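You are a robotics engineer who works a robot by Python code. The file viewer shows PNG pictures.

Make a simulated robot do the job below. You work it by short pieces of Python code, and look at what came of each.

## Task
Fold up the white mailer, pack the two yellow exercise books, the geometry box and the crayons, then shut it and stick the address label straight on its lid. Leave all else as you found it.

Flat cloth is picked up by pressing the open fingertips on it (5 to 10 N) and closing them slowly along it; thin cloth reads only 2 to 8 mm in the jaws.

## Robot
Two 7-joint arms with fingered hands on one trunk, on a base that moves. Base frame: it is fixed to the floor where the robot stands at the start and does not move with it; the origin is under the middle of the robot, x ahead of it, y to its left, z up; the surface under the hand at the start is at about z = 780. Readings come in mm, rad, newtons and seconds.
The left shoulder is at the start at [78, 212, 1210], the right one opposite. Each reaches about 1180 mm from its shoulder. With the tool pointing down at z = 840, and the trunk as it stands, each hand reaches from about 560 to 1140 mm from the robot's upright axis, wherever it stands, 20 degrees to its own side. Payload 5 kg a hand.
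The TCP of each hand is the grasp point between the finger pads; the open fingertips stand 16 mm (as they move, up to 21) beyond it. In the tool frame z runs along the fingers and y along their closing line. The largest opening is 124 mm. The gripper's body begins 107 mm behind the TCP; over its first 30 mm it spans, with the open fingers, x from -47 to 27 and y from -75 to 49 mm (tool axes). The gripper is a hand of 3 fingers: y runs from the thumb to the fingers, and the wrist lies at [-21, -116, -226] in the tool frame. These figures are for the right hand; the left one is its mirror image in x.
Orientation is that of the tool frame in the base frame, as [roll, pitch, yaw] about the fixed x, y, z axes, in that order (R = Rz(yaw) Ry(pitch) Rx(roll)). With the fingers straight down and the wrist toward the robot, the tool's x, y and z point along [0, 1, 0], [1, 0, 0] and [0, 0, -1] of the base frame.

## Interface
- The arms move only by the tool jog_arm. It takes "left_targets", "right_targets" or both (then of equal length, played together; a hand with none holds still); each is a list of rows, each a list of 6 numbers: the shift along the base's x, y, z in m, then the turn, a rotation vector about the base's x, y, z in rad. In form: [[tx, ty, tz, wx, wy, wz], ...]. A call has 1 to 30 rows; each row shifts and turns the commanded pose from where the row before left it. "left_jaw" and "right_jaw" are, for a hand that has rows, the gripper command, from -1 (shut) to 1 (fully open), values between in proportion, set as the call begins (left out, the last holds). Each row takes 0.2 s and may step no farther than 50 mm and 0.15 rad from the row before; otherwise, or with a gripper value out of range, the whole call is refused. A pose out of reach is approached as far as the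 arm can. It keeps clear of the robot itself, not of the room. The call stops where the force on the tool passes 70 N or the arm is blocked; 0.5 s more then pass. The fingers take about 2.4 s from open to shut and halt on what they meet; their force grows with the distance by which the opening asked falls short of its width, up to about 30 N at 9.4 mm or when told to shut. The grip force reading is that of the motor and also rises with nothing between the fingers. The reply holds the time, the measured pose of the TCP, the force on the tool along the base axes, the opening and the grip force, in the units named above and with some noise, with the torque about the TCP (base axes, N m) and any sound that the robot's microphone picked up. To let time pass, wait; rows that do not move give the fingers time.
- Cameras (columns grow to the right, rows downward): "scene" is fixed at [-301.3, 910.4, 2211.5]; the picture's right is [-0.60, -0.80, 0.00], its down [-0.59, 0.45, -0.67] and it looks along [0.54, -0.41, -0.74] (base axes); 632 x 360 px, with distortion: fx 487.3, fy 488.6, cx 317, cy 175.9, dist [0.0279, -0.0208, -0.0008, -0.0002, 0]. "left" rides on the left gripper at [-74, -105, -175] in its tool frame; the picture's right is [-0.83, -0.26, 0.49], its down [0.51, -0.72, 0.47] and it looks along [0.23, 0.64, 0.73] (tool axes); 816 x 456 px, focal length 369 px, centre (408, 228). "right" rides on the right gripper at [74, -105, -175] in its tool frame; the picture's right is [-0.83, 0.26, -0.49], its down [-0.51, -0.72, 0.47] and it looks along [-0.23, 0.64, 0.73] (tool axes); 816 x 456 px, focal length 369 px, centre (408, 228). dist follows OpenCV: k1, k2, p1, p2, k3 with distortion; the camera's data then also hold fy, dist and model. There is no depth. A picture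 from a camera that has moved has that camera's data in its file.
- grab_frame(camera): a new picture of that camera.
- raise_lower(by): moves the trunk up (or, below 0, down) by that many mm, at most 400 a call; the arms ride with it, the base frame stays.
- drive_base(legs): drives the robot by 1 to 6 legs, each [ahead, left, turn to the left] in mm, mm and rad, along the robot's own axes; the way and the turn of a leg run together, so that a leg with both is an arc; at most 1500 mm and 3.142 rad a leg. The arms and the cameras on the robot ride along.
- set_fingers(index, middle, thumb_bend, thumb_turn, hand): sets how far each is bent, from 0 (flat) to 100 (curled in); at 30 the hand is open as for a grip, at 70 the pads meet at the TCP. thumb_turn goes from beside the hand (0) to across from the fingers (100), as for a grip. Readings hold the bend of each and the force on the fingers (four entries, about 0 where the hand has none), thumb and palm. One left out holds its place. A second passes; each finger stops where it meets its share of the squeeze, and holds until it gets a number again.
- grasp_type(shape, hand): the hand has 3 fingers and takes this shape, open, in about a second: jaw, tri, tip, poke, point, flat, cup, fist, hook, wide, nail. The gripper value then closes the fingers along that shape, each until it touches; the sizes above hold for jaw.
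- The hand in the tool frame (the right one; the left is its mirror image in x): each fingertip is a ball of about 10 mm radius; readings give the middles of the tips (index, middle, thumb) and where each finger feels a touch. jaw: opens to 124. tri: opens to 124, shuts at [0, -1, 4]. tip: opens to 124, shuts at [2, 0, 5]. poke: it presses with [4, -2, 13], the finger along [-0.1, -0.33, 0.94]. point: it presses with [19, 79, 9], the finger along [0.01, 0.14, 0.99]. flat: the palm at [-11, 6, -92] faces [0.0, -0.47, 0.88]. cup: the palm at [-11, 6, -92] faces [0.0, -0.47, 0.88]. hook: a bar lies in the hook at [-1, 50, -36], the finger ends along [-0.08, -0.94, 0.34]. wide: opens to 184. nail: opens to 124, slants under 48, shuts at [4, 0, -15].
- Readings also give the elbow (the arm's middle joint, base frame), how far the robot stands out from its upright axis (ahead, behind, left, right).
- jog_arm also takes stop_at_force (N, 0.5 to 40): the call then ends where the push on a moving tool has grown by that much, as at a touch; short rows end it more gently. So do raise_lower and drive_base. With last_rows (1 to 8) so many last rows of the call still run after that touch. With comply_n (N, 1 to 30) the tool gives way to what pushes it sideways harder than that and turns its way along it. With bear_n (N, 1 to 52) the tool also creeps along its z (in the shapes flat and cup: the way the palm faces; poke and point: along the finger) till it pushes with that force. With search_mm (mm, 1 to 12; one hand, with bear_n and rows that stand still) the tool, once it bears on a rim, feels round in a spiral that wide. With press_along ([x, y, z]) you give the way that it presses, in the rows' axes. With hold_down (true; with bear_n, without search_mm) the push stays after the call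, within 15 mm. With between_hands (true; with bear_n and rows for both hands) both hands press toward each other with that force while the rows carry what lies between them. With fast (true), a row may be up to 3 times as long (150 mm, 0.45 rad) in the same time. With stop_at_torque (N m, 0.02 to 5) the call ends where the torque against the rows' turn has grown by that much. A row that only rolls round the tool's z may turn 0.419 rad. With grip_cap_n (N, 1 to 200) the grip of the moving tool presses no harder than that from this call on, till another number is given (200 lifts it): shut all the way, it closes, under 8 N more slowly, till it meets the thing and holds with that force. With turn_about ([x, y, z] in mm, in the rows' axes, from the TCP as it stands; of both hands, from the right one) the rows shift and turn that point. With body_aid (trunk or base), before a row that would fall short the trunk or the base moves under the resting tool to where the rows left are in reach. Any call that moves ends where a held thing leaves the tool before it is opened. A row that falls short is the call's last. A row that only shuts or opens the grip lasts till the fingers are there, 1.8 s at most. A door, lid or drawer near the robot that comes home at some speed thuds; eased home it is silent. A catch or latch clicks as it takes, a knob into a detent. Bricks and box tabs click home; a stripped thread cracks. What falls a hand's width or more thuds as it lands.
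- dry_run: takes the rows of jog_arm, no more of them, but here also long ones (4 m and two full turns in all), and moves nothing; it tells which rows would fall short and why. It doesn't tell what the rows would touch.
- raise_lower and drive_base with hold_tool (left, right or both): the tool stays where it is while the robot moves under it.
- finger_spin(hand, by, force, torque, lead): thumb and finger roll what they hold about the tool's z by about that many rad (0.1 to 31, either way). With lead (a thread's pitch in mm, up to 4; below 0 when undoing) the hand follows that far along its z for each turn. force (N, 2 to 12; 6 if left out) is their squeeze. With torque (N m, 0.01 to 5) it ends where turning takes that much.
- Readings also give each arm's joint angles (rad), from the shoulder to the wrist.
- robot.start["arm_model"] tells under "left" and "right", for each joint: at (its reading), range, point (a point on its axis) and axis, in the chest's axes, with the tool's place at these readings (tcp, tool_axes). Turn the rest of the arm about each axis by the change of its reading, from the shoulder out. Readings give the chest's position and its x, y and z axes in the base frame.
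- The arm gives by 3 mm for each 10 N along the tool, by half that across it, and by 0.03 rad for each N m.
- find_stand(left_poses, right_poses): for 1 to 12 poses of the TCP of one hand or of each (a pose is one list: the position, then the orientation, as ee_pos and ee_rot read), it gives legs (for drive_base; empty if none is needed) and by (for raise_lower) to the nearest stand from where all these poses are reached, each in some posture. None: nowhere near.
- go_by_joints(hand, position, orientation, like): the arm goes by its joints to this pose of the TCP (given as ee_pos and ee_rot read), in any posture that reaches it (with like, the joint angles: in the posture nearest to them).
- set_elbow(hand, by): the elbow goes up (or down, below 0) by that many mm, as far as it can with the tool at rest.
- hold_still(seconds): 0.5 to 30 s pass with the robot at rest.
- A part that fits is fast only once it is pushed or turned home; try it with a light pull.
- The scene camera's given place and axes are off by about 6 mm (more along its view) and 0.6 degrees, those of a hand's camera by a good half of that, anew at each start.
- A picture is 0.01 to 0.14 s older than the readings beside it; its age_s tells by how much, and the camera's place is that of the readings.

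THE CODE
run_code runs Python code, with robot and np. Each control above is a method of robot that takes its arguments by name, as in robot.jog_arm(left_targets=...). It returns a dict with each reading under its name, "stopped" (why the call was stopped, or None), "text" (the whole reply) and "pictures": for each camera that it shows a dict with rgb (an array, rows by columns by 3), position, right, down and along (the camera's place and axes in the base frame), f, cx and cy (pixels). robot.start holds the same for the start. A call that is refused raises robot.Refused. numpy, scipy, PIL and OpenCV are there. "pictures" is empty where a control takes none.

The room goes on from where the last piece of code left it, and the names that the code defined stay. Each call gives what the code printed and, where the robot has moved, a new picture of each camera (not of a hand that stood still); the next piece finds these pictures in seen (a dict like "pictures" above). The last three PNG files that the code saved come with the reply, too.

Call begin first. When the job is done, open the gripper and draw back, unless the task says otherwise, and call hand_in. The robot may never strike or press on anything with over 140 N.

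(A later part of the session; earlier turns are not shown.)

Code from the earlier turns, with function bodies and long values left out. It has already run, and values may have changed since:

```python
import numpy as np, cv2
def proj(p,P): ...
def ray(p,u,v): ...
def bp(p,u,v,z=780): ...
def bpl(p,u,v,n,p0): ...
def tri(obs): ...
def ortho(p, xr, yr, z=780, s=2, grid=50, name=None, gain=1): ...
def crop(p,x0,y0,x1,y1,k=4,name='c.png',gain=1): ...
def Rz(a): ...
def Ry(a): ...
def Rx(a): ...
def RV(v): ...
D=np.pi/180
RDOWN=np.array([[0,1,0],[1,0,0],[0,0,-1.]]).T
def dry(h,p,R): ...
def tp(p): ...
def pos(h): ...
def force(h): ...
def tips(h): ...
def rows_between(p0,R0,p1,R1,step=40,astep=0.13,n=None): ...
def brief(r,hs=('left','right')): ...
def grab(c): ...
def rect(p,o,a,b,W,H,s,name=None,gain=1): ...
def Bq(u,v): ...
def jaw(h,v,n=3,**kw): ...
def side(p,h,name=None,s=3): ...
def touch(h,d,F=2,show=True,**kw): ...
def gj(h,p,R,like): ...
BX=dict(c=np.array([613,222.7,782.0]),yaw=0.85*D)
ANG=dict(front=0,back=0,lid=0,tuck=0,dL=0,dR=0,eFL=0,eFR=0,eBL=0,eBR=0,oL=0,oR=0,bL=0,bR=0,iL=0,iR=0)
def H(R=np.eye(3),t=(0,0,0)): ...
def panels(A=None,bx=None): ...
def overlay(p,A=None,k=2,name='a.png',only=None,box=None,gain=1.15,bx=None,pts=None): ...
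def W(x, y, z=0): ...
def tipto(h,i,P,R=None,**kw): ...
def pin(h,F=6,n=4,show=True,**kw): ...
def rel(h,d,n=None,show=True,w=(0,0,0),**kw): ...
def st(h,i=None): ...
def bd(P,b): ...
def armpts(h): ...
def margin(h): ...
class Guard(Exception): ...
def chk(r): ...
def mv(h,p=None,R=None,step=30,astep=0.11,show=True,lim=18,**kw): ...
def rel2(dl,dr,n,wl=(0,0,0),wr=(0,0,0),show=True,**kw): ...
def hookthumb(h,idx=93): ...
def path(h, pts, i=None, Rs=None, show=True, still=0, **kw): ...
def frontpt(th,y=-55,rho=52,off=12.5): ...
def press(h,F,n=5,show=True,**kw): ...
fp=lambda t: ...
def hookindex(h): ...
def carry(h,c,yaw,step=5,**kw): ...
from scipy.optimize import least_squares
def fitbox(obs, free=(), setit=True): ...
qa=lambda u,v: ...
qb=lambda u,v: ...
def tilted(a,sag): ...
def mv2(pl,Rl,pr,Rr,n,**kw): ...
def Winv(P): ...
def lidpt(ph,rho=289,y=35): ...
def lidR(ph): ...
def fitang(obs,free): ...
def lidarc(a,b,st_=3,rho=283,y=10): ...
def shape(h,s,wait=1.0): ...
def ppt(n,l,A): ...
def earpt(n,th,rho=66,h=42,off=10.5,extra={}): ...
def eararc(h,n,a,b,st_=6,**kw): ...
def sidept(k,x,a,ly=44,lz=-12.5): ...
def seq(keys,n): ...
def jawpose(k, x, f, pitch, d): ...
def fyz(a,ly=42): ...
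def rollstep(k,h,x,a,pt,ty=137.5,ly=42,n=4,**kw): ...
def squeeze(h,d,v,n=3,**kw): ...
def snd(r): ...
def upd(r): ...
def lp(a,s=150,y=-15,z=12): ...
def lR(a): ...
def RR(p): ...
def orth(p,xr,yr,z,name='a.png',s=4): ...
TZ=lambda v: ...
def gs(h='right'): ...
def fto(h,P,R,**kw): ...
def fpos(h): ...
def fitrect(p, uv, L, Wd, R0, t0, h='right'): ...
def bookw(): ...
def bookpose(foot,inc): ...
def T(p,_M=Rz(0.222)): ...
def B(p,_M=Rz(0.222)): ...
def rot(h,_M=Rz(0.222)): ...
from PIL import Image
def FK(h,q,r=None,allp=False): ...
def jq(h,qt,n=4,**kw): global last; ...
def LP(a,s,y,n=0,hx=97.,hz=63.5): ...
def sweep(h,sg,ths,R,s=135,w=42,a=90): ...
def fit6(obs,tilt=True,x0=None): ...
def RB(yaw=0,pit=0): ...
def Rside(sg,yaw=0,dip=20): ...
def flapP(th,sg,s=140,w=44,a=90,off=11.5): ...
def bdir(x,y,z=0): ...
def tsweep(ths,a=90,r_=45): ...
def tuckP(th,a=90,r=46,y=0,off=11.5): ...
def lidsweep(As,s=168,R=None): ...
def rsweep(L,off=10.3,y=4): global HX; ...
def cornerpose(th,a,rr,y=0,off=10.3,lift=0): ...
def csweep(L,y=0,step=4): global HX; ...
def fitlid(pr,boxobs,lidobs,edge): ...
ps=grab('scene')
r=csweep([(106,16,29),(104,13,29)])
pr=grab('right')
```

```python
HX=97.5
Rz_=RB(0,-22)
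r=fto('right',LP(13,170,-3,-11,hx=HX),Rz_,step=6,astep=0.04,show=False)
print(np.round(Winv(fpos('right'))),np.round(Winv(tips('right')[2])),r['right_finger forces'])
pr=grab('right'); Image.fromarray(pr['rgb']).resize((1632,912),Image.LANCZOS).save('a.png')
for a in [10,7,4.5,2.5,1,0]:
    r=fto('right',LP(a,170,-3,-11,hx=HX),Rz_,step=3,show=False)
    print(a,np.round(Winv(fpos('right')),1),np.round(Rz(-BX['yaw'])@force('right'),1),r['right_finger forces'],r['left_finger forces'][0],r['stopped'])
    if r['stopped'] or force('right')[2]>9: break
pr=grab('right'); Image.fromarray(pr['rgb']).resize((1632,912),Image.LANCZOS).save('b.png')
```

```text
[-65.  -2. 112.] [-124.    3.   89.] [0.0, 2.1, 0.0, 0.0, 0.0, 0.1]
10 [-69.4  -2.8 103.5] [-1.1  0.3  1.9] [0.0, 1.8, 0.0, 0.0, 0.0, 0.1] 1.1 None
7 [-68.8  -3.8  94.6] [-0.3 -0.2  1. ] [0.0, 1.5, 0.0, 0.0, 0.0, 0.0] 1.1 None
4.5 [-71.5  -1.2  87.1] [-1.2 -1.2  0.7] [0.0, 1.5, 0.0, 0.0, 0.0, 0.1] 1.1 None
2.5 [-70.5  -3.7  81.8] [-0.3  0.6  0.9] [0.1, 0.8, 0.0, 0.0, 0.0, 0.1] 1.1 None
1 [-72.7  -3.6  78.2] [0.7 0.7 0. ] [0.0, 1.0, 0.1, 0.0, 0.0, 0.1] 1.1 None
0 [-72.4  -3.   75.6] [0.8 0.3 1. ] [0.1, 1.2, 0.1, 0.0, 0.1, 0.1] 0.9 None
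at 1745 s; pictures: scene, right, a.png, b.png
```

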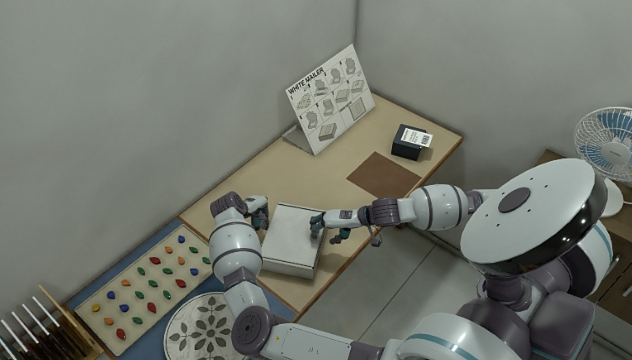

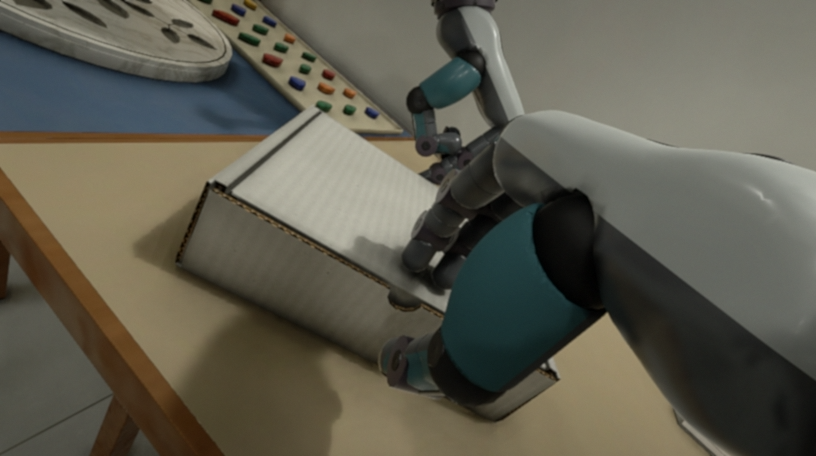

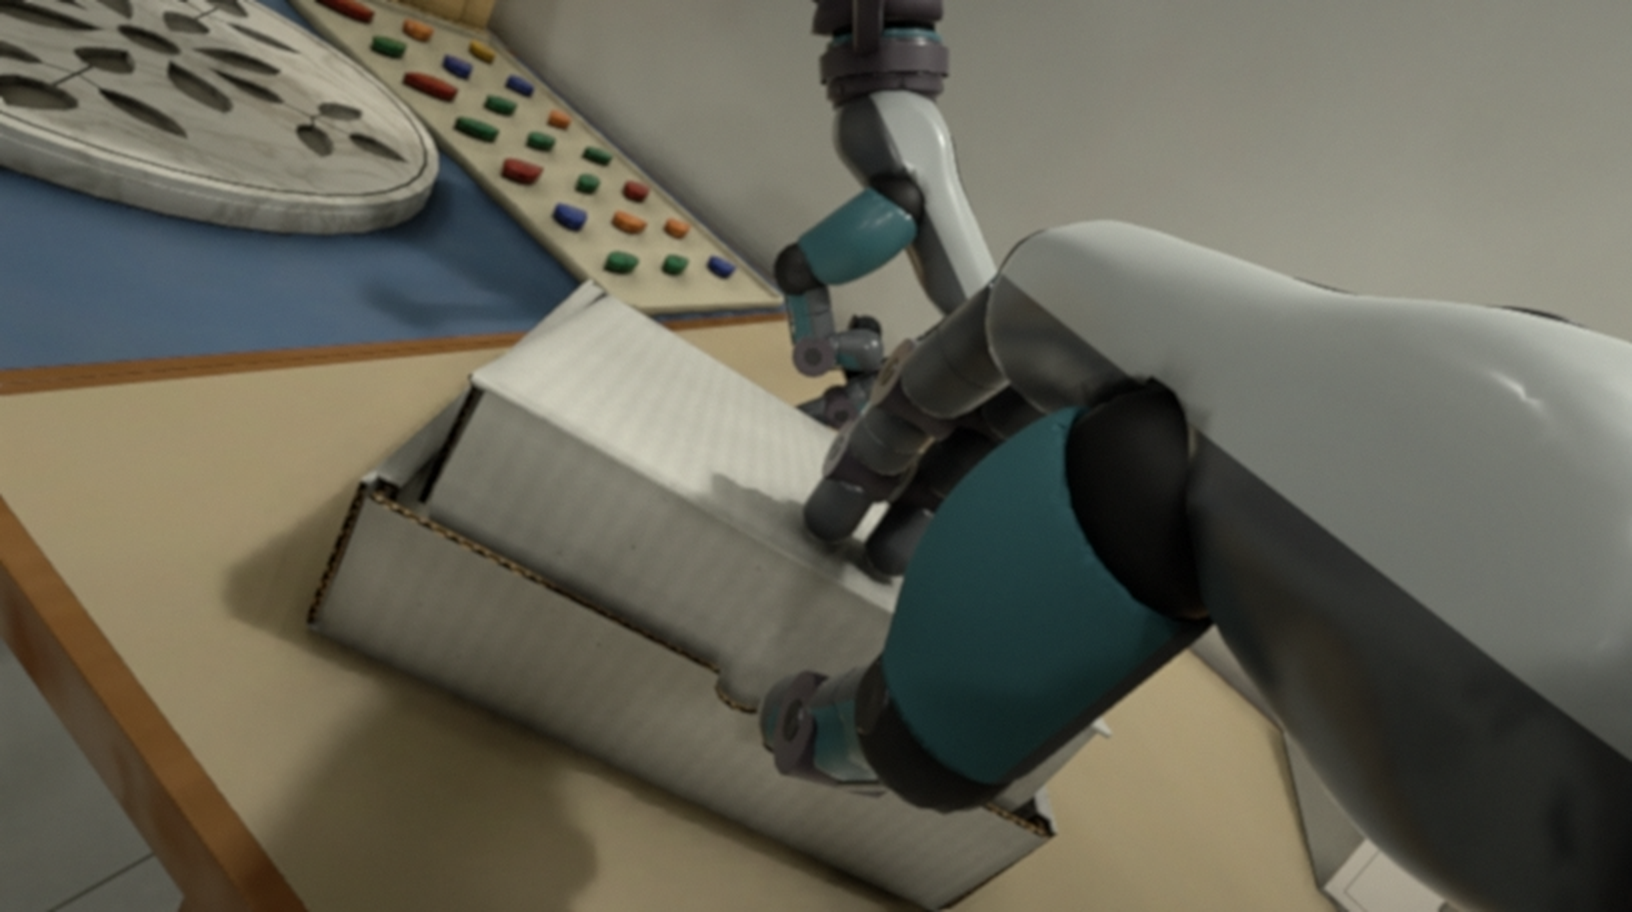

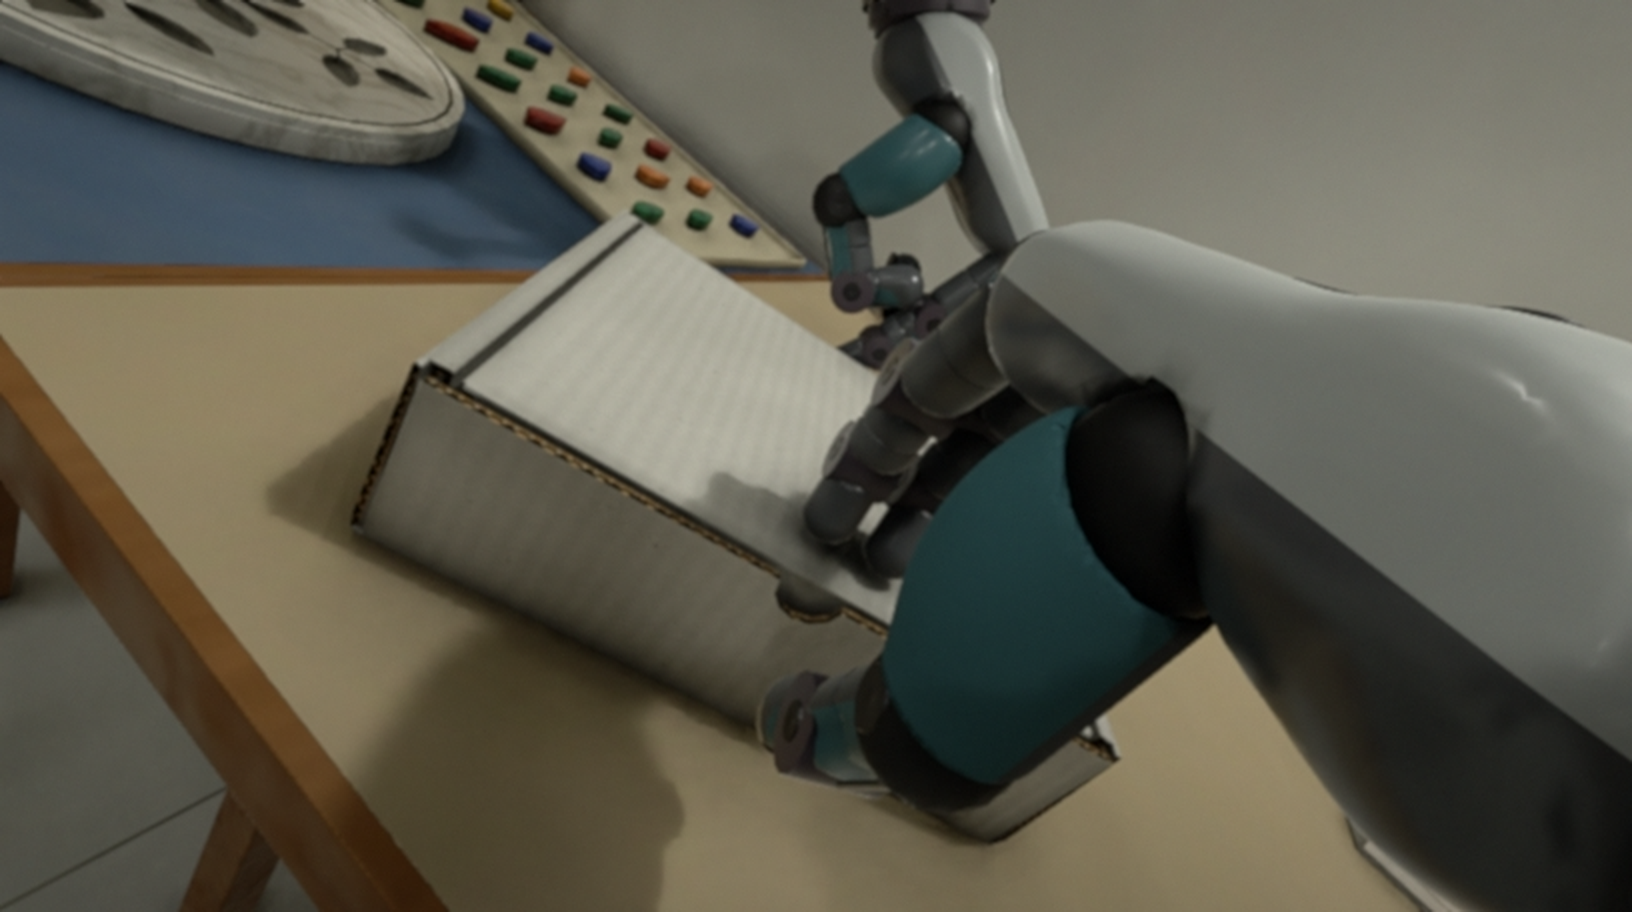

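```python
r=press('right',5,n=12)
print(np.round(Winv(fpos('right')),1),r['right_finger forces'])
last=robot.hold_still(seconds=4); upd(last)
pr=grab('right'); crop(pr,150,80,600,440,k=3,name='a.png')
for i in range(4):
    r=rel('right',np.array([0,0,2.5]),1,show=False); print(np.round(Winv(fpos('right')),1),r['right_finger forces'])
r=rel('right',np.array([0,0,25.]),3,show=False)
r=rel('left',bdir(25,0,0),3,show=False)
last=robot.hold_still(seconds=3); upd(last)
pr=grab('right'); crop(pr,150,80,600,440,k=3,name='b.png')
```

```text
t=1747.6 stopped=None
 right: p=[512.6 223.8 845.2] rv=[  4.9 -21.8  27.4] F=[ 0.5 -1.2  5.9] w=43.4 gf=0.0 ff=[0.0, 6.0, 0.0, 0.0, 0.0, 0.0] elb=[  45. -204. 1014.]
  ! left_touch: [[-14.4, -7.2, 2.2], -, -]
  ! right_touch: [-, [-12.4, 29.3, 16.6], -]
[-71.9  -3.   70.2] [0.0, 6.0, 0.0, 0.0, 0.0, 0.0]
[-72.9  -4.6  71. ] [0.1, 1.4, 0.1, 0.0, 0.0, 0.0]
[-71.5  -4.   71.6] [0.0, 0.1, 0.0, 0.0, 0.0, 0.0]
[-72.2  -3.6  75.4] [0.0, 0.0, 0.0, 0.0, 0.0, 0.0]
[-71.1  -3.5  78. ] [0.0, 0.1, 0.0, 0.2, 0.0, 0.1]
at 1759 s; pictures: scene, right, left, a.png, b.png
```

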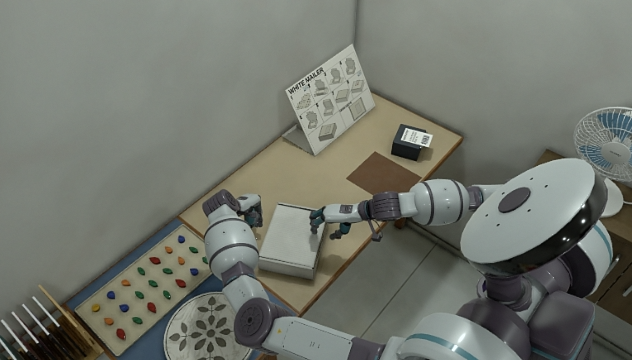

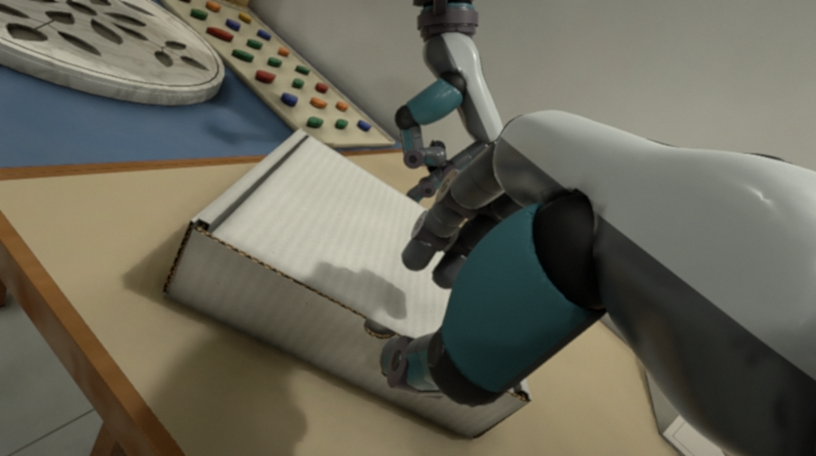

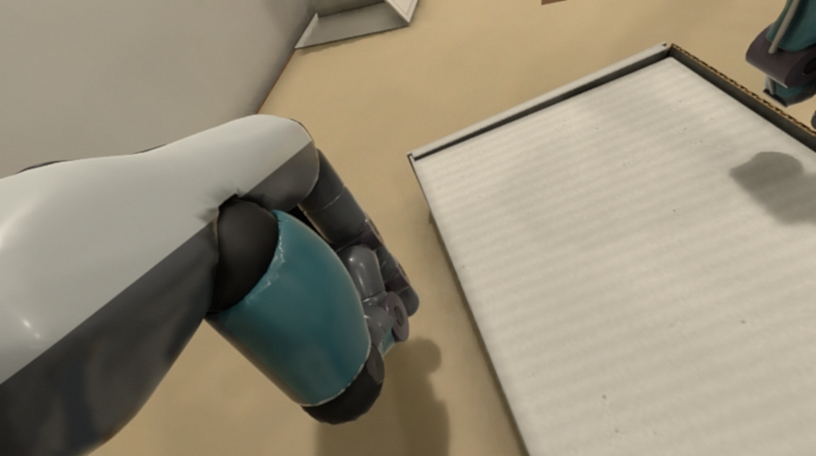

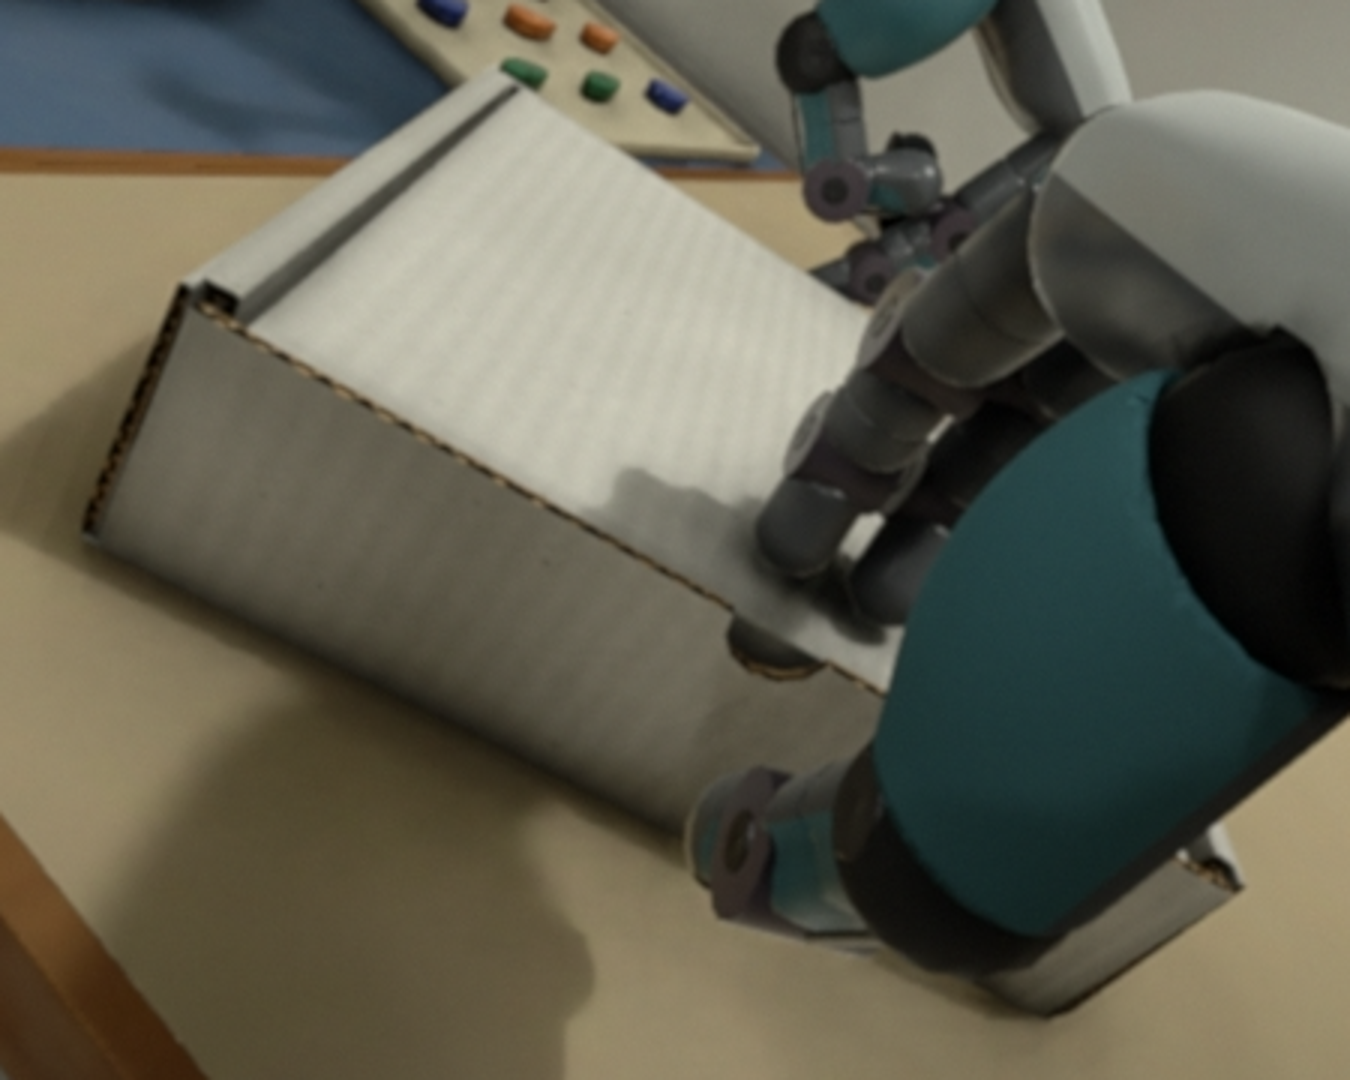

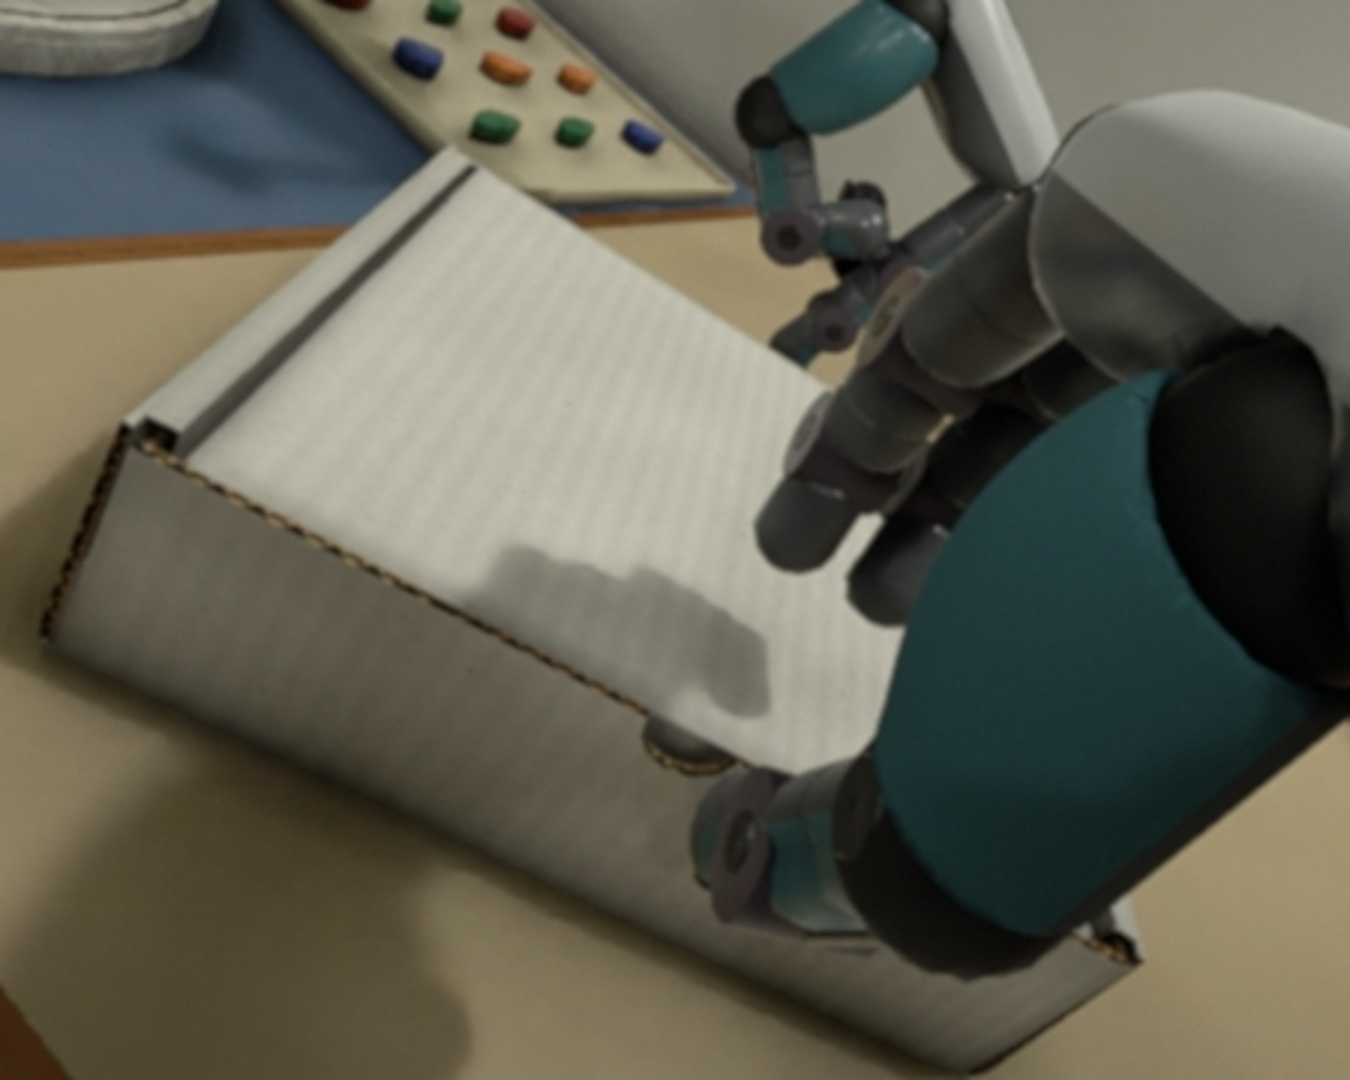

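```python
ANG.update(lid=92.3,tuck=90,back=89)
r=rel('left',bdir(10,0,130),6,show=False)
r=mv('left',np.array([500,560,1010.]),Rz(-30*D)@Ry(-10*D)@RDOWN,step=25,show=False); print(r['left_joint angles'])
r=rel('right',np.array([0,0,60.]),4,show=False)
shape('right','poke')
Ro=Rz(-20*D)@Ry(-25*D)@RDOWN
dry('right',np.array([560,-200,960.]),Rz(0)@Ry(-25*D)@RDOWN)
r=mv('right',np.array([560,-100,960.]),Rz(-10*D)@Ry(-25*D)@RDOWN,step=25); print(r['right_joint angles'])
dry('right',np.array([520,-400,990.]),Rz(-45*D)@Ry(-25*D)@RDOWN)
```

```text
[1.19, 1.155, -0.979, 2.21, 0.902, -0.927, 0.555]
poke [[4.1, 1.1, 3.8], [-13.2, -4.6, -56.5], [7.6, -4.5, -50.2]] [71.0, 93.0, 100.0, 100.0] 0.0
every row is in reach
right fingertips at the last pose, as now bent (base frame): [[592.0, -67.0, 958.0], [565.0, -91.0, 1010.0], [564.0, -69.0, 1004.0]]
t=1777.0 stopped=None
 right: p=[561.4 -99.9 959.6] rv=[ -2.2 -24.9  -9.4] F=[ 0.2 -0.2 -0.8] w=0.0 gf=0.0 ff=[0.0, 0.0, 0.1, 0.0, 0.1, 0.1] elb=[ -30. -297. 1137.]
   margin 48 fan
[0.464, 1.213, -0.347, 2.051, 0.241, -0.846, 1.112]
every row is in reach
right fingertips at the last pose, as now bent (base frame): [[598.0, -274.0, 989.0], [563.0, -272.0, 1041.0], [577.0, -256.0, 1035.0]]
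at 1777 s; pictures: scene, right, left
```

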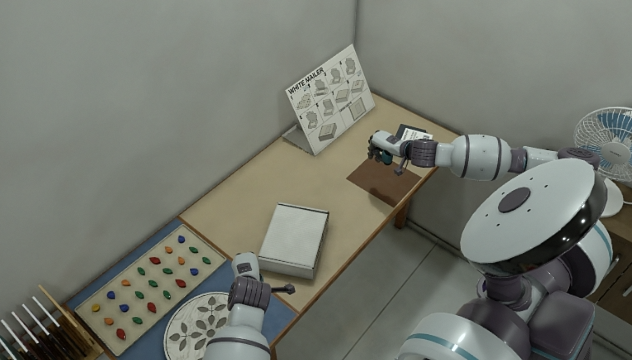

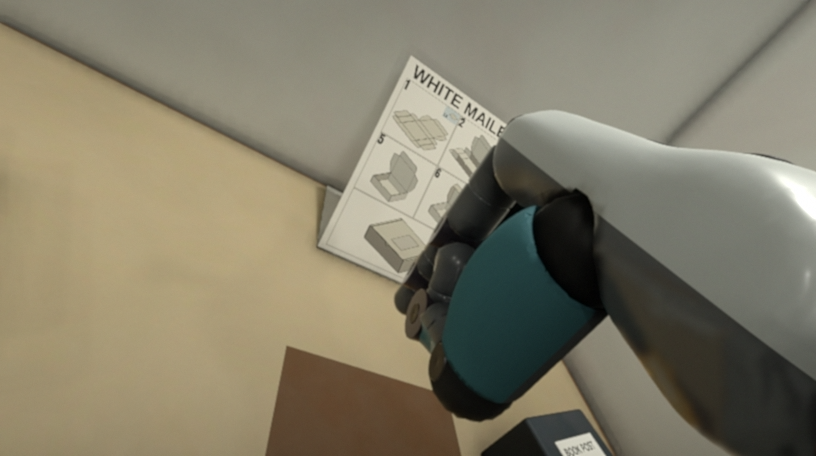

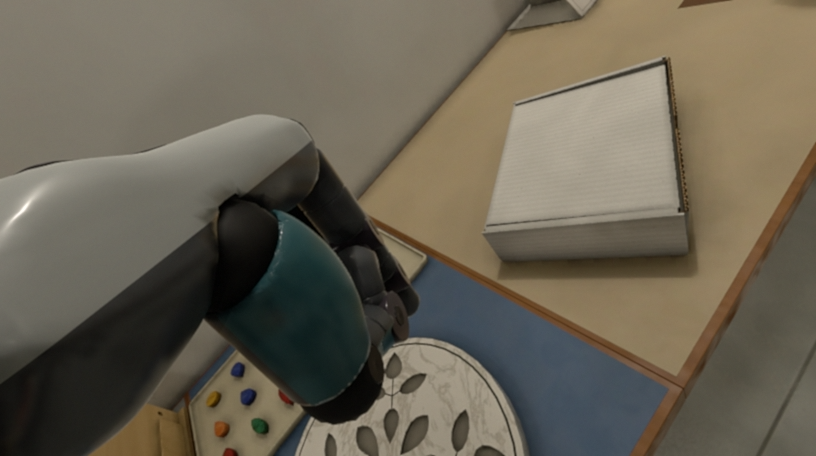

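```python
last=robot.set_elbow(hand='right',by=-200); upd(last); print(last['right_joint angles'],margin('right'))
Ro=Rz(-50*D)@Ry(-30*D)@RDOWN
r=mv('right',np.array([520,-230,960.]),Rz(-35*D)@Ry(-30*D)@RDOWN,step=20,astep=0.08); print(r['right_joint angles'])
r=mv('right',np.array([450,-390,950.]),Rz(-65*D)@Ry(-30*D)@RDOWN,step=20,astep=0.08); print(r['right_joint angles'])
pr=grab('right'); Image.fromarray(pr['rgb']).resize((1632,912),Image.LANCZOS).save('b.png')
```

```text
[0.363, 0.667, 0.127, 2.051, 0.347, -1.025, 0.407] (np.float64(140.03764303887147), 'cabinet')
t=1781.6 stopped=None
 right: p=[ 518.3 -230.3  962.3] rv=[ -8.9 -29.1 -34.2] F=[-0.2 -0.1 -1.1] w=0.0 gf=0.1 ff=[0.1, 0.0, 0.0, 0.0, 0.0, 0.0] elb=[ -68. -101.  900.]
   margin 187 cabinet
[0.309, 0.525, 0.312, 2.047, -0.023, -1.096, 0.583]
t=1784.5 stopped=None
 right: p=[ 450.6 -392.2  949.7] rv=[-16.9 -26.9 -63.4] F=[-0.1  0.5  0.6] w=0.0 gf=0.1 ff=[0.0, 0.1, 0.0, 0.0, 0.1, 0.1] elb=[-39. -80. 889.]
   margin 156 cabinet
[0.38, 0.457, 0.464, 1.888, -0.372, -1.229, 0.761]
at 1785 s; pictures: scene, right, b.png
```

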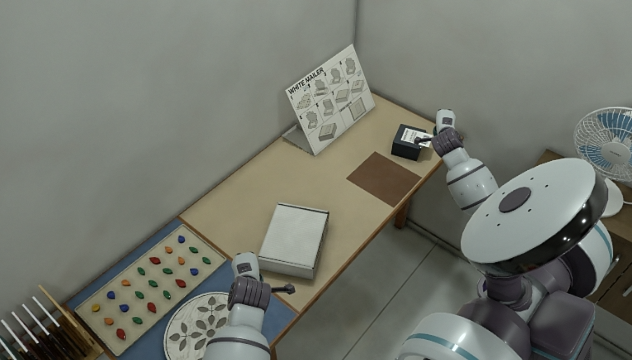

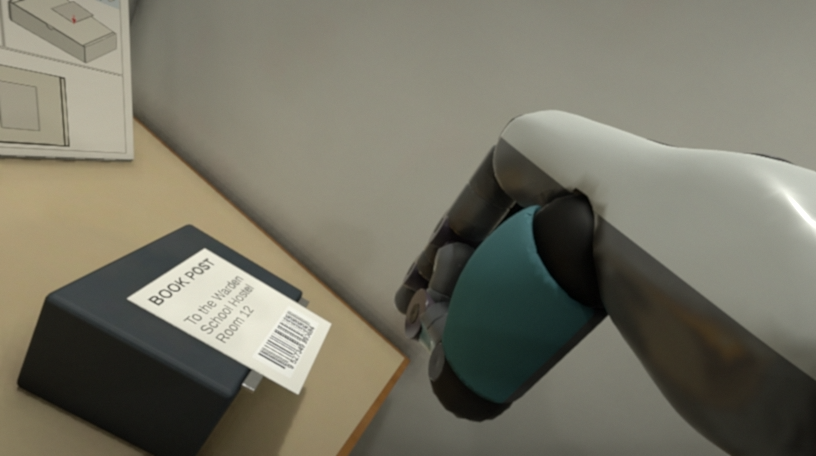

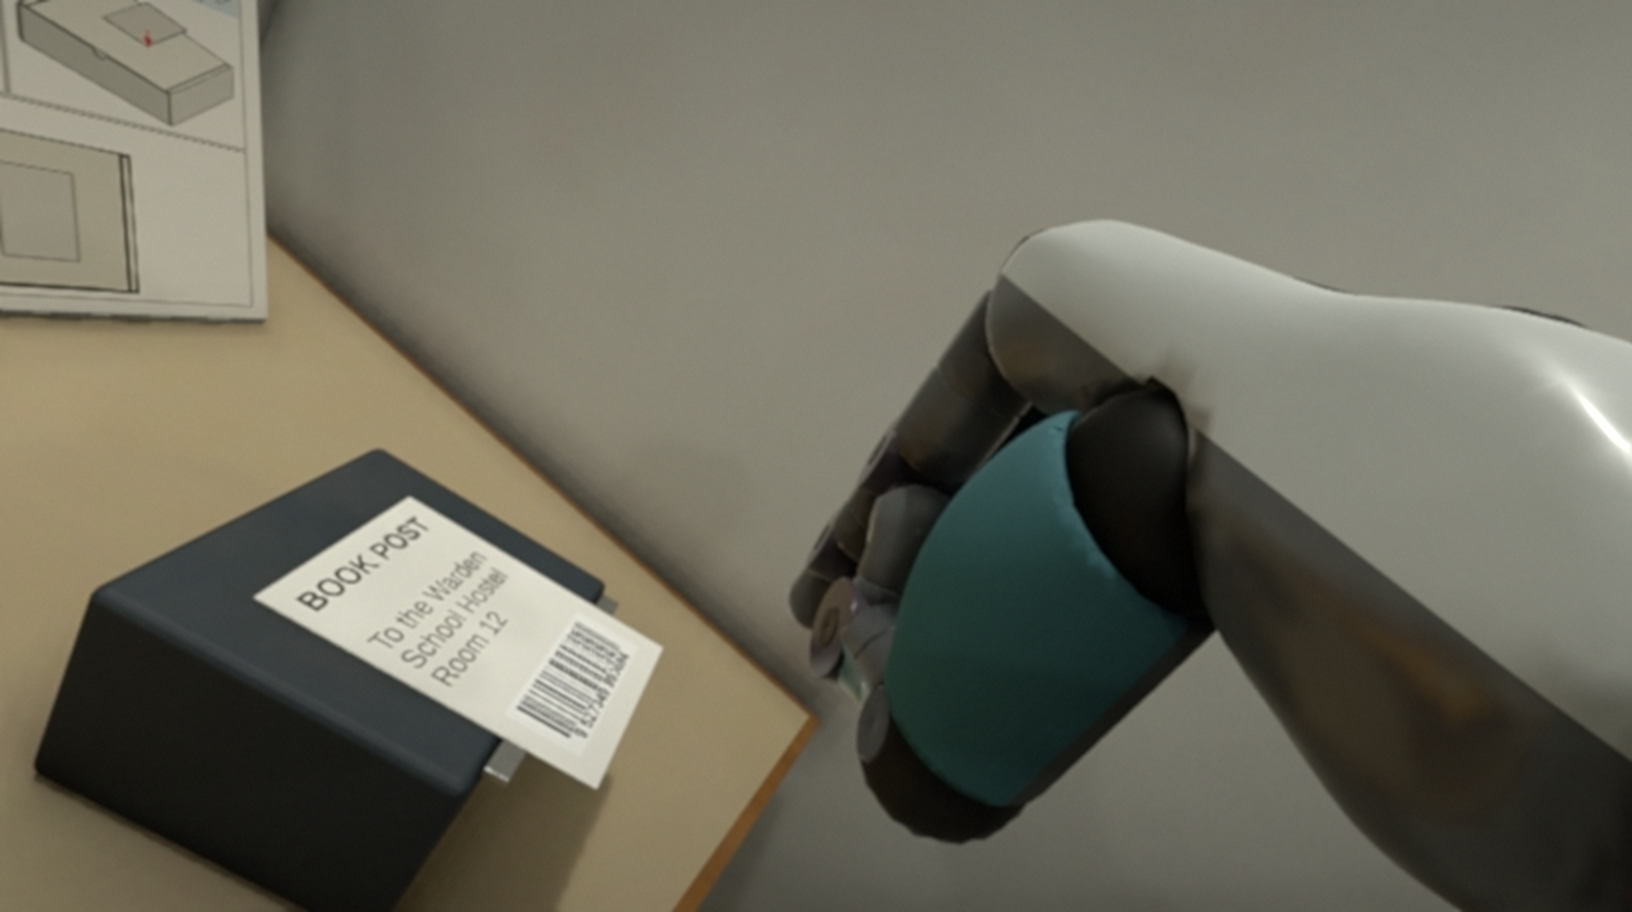

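```python
from scipy.ndimage import map_coordinates, gaussian_filter
def refq(p,uv,w=3.5,skip=(),rng=None):
    g=gaussian_filter(p['rgb'].astype(float)@np.array([0.2,0.3,0.5]),0.7)
    uv=np.array(uv,float); lines=[]
    for i in range(4):
        a,b=uv[i],uv[(i+1)%4]; d=(b-a)/np.linalg.norm(b-a); n=np.array([-d[1],d[0]])
        if i in skip: lines.append((a,d)); continue
        pts=[]; lo,hi=(rng or {}).get(i,(0.08,0.92))
        for s in np.linspace(lo,hi,30):
            c=a+(b-a)*s; t=np.arange(-w,w+.01,0.25); q=c[None]+t[:,None]*n
            v=np.abs(np.gradient(map_coordinates(g,[q[:,1],q[:,0]],order=3,mode='nearest')))
            k=np.argmax(v)
            if 0<k<len(t)-1: pts.append(q[k])
        pts=np.array(pts)
        for it in range(3):
            m=pts.mean(0); U,S_,Vt=np.linalg.svd(pts-m); e=np.abs((pts-m)@Vt[1]); pts=pts[e<=max(0.4,2*np.median(e))]
        lines.append((m,Vt[0]))
    out=[]
    for i in range(4):
        (m1,d1),(m2,d2)=lines[i-1],lines[i]
        t=np.linalg.solve(np.array([d1,-d2]).T,m2-m1); out.append(m1+t[0]*d1)
    return np.array(out)
V=[]
def addview(p,h='right'):
    V.append(dict(p=p,pos=pos(h).copy(),R=rot(h).copy()))
last=robot.hold_still(seconds=0.5); upd(last); pr=grab('right'); addview(pr)
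q0=refq(pr,np.array([(254,597),(412,496),(663,648),(597,789)])/2-0.25); print(q0); V[-1]['uv']=q0
print([np.round(bp(pr,u,v,862)) for u,v in q0])
r=mv('right',np.array([440,-410,900.]),Rz(-45*D)@Ry(-60*D)@RDOWN,step=15,astep=0.08); print(r['right_joint angles'])
last=robot.hold_still(seconds=0.5); upd(last); pr=grab('right'); addview(pr)
Image.fromarray(pr['rgb']).resize((1632,912),Image.LANCZOS).save('b.png')
```

```text
[[125.83833068 298.59987822]
 [204.5219838  247.82869142]
 [331.21850461 323.77132341]
 [297.90008771 395.0843964 ]]
[array([ 577., -333.,  862.]), array([ 602., -405.,  862.]), array([ 495., -441.,  862.]), array([ 471., -370.,  862.])]
t=1787.6 stopped=None
 right: p=[ 439.8 -408.6  899.8] rv=[-23.8 -56.6 -40.8] F=[ 0.   0.1 -0.9] w=0.0 gf=0.0 ff=[0.1, 0.0, 0.2, 0.0, 0.0, 0.0] elb=[-113.   10.  854.]
   margin 114 cabinet
[0.223, 0.244, 0.661, 1.735, -0.857, -0.208, 1.093]
at 1788 s; pictures: scene, right, b.png
```

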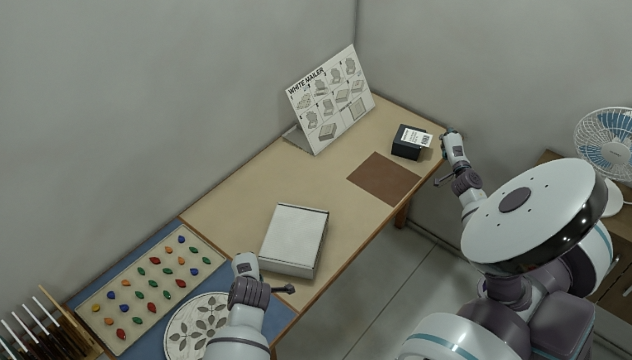

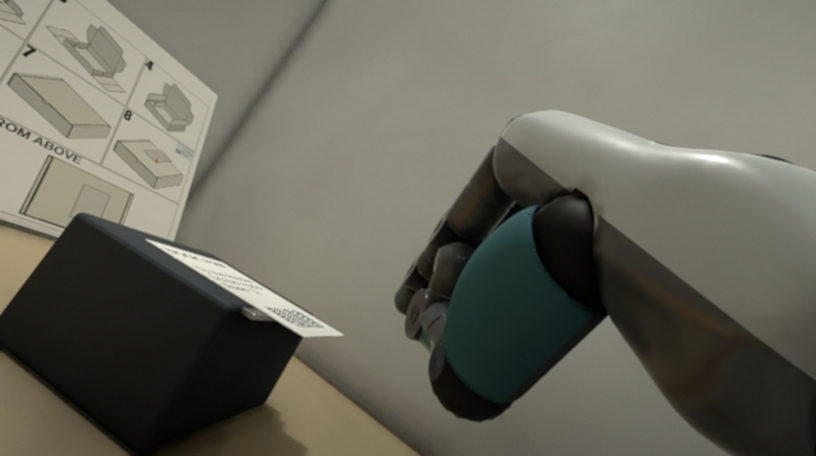

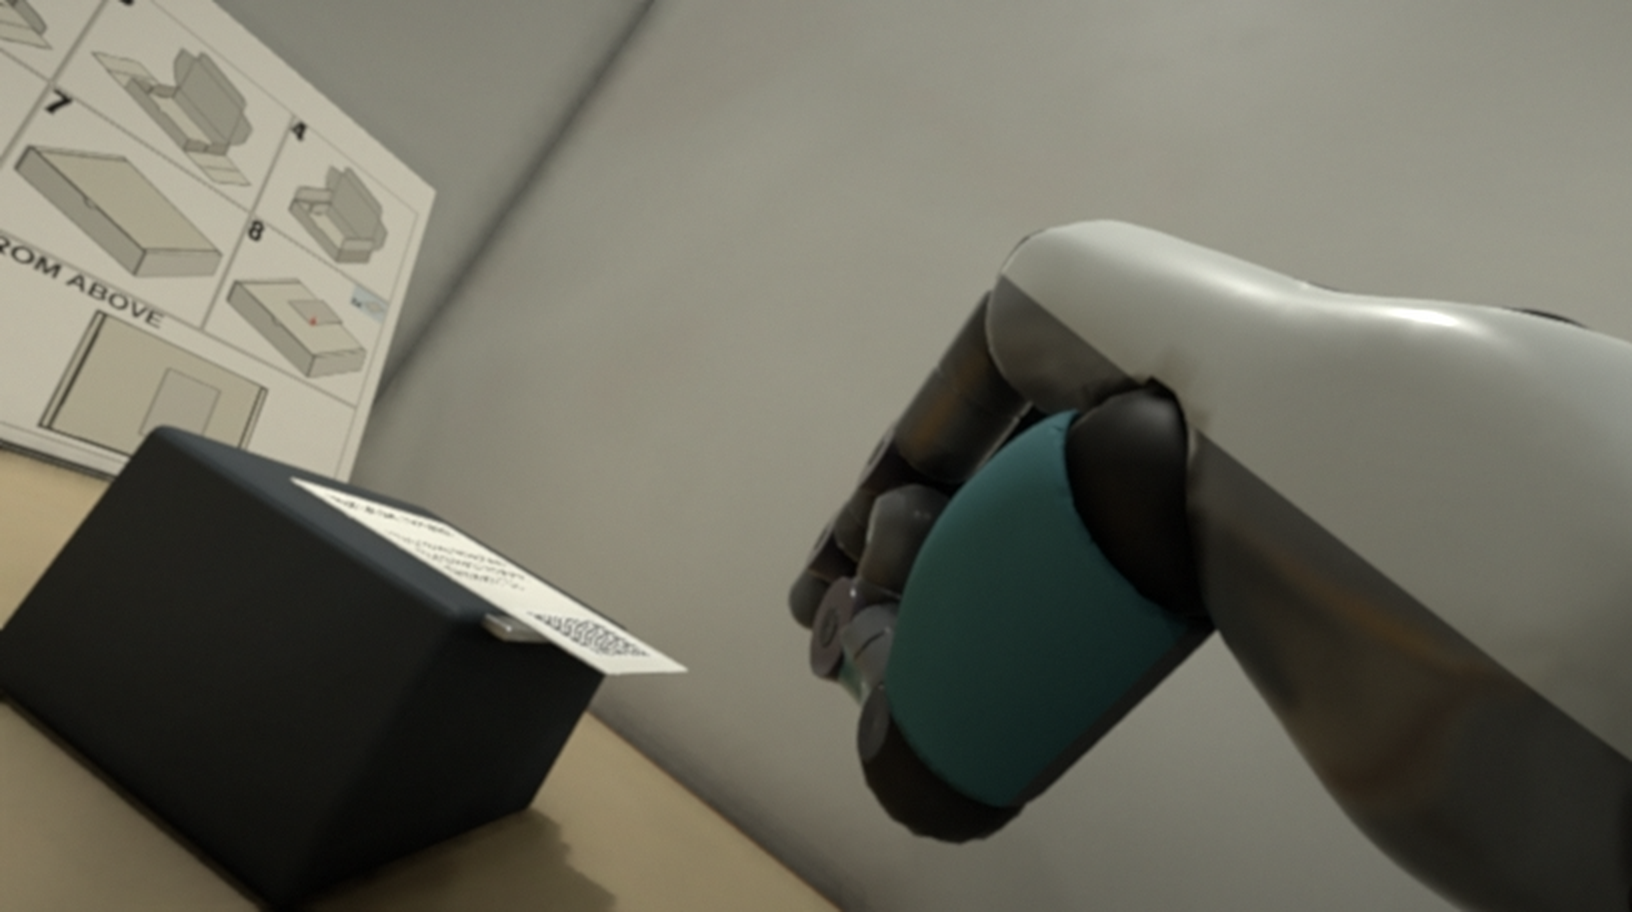

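```python
q1=refq(pr,np.array([(291,479),(441,521),(688,671),(607,674)])/2-0.25,w=2); print(q1); V[-1]['uv']=q1
P0=np.array([np.ravel(tri([(V[0]['p'],*V[0]['uv'][i]),(V[1]['p'],*V[1]['uv'][i])]))[:3] if False else np.zeros(3) for i in range(4)])
def tri2(obs):
    A_=np.zeros((3,3)); b=np.zeros(3)
    for p,uv in obs:
        o=bp(p,uv[0],uv[1],700.); o2=bp(p,uv[0],uv[1],800.); d=(o2-o)/np.linalg.norm(o2-o); M=np.eye(3)-np.outer(d,d); A_+=M; b+=M@o
    return np.linalg.solve(A_,b)
P0=np.array([tri2([(v['p'],v['uv'][i]) for v in V]) for i in range(4)]); print(np.round(P0,1), np.round(np.linalg.norm(P0-np.roll(P0,1,0),axis=1),1))
r=mv('right',np.array([470,-400,950.]),Rz(-60*D)@Ry(-35*D)@RDOWN,step=15,astep=0.08); print(r['right_joint angles'])
r=mv('right',np.array([610,-470,950.]),Rz(-35*D)@Ry(-15*D)@RDOWN,step=15,astep=0.08); print(r['right_joint angles'])
last=robot.hold_still(seconds=0.5); upd(last); pr=grab('right'); addview(pr)
Image.fromarray(pr['rgb']).resize((1632,912),Image.LANCZOS).save('b.png')
print([np.round(np.ravel(proj(pr,P))[:2]*2) for P in P0]); print({k:v for k,v in pr.items() if k!='rgb'})
```

```text
[[141.15920944 236.86984774]
 [221.36871714 261.35696198]
 [345.00283811 335.13120722]
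 [302.71286946 336.46274076]]
[[ 580.5 -336.3  857.5]
 [ 605.5 -410.5  857.5]
 [ 495.8 -447.4  857.9]
 [ 471.4 -373.5  857.8]] [115.3  78.3 115.7  77.8]
t=1790.5 stopped=None
 right: p=[ 467.9 -399.   950. ] rv=[-18.2 -31.7 -58.1] F=[ 0.2 -0.  -0.1] w=0.0 gf=0.1 ff=[0.0, 0.1, 0.1, 0.0, 0.0, 0.0] elb=[ -53. -100.  902.]
   margin 141 cabinet
[0.335, 0.511, 0.435, 1.857, -0.36, -1.094, 0.817]
t=1794.7 stopped=None
 right: p=[ 611.6 -471.3  948.3] rv=[ -4.6 -14.8 -35.1] F=[-0.  -0.1 -0.2] w=0.0 gf=0.1 ff=[0.1, 0.0, 0.0, 0.0, 0.1, 0.1] elb=[  66. -212. 1037.]
   margin 129 cabinet
[0.731, 0.84, 0.19, 1.265, 0.452, -0.983, 0.284]
[array([ 167., 1007.]), array([509., 806.]), array([ 733., 1219.]), array([ 410., 1680.])]
{'position': array([ 534.68803589, -327.15688023, 1089.2       ]), 'right': array([-0.37917747, -0.74971096,  0.5424    ]), 'down': array([-0.75912544, -0.08309423, -0.6457    ]), 'along': array([ 0.52913297, -0.65651656, -0.5377    ]), 'f': 369.1, 'cx': 408.0, 'cy': 228.0, 'age_s': 0.114}
at 1795 s; pictures: scene, right, b.png
```

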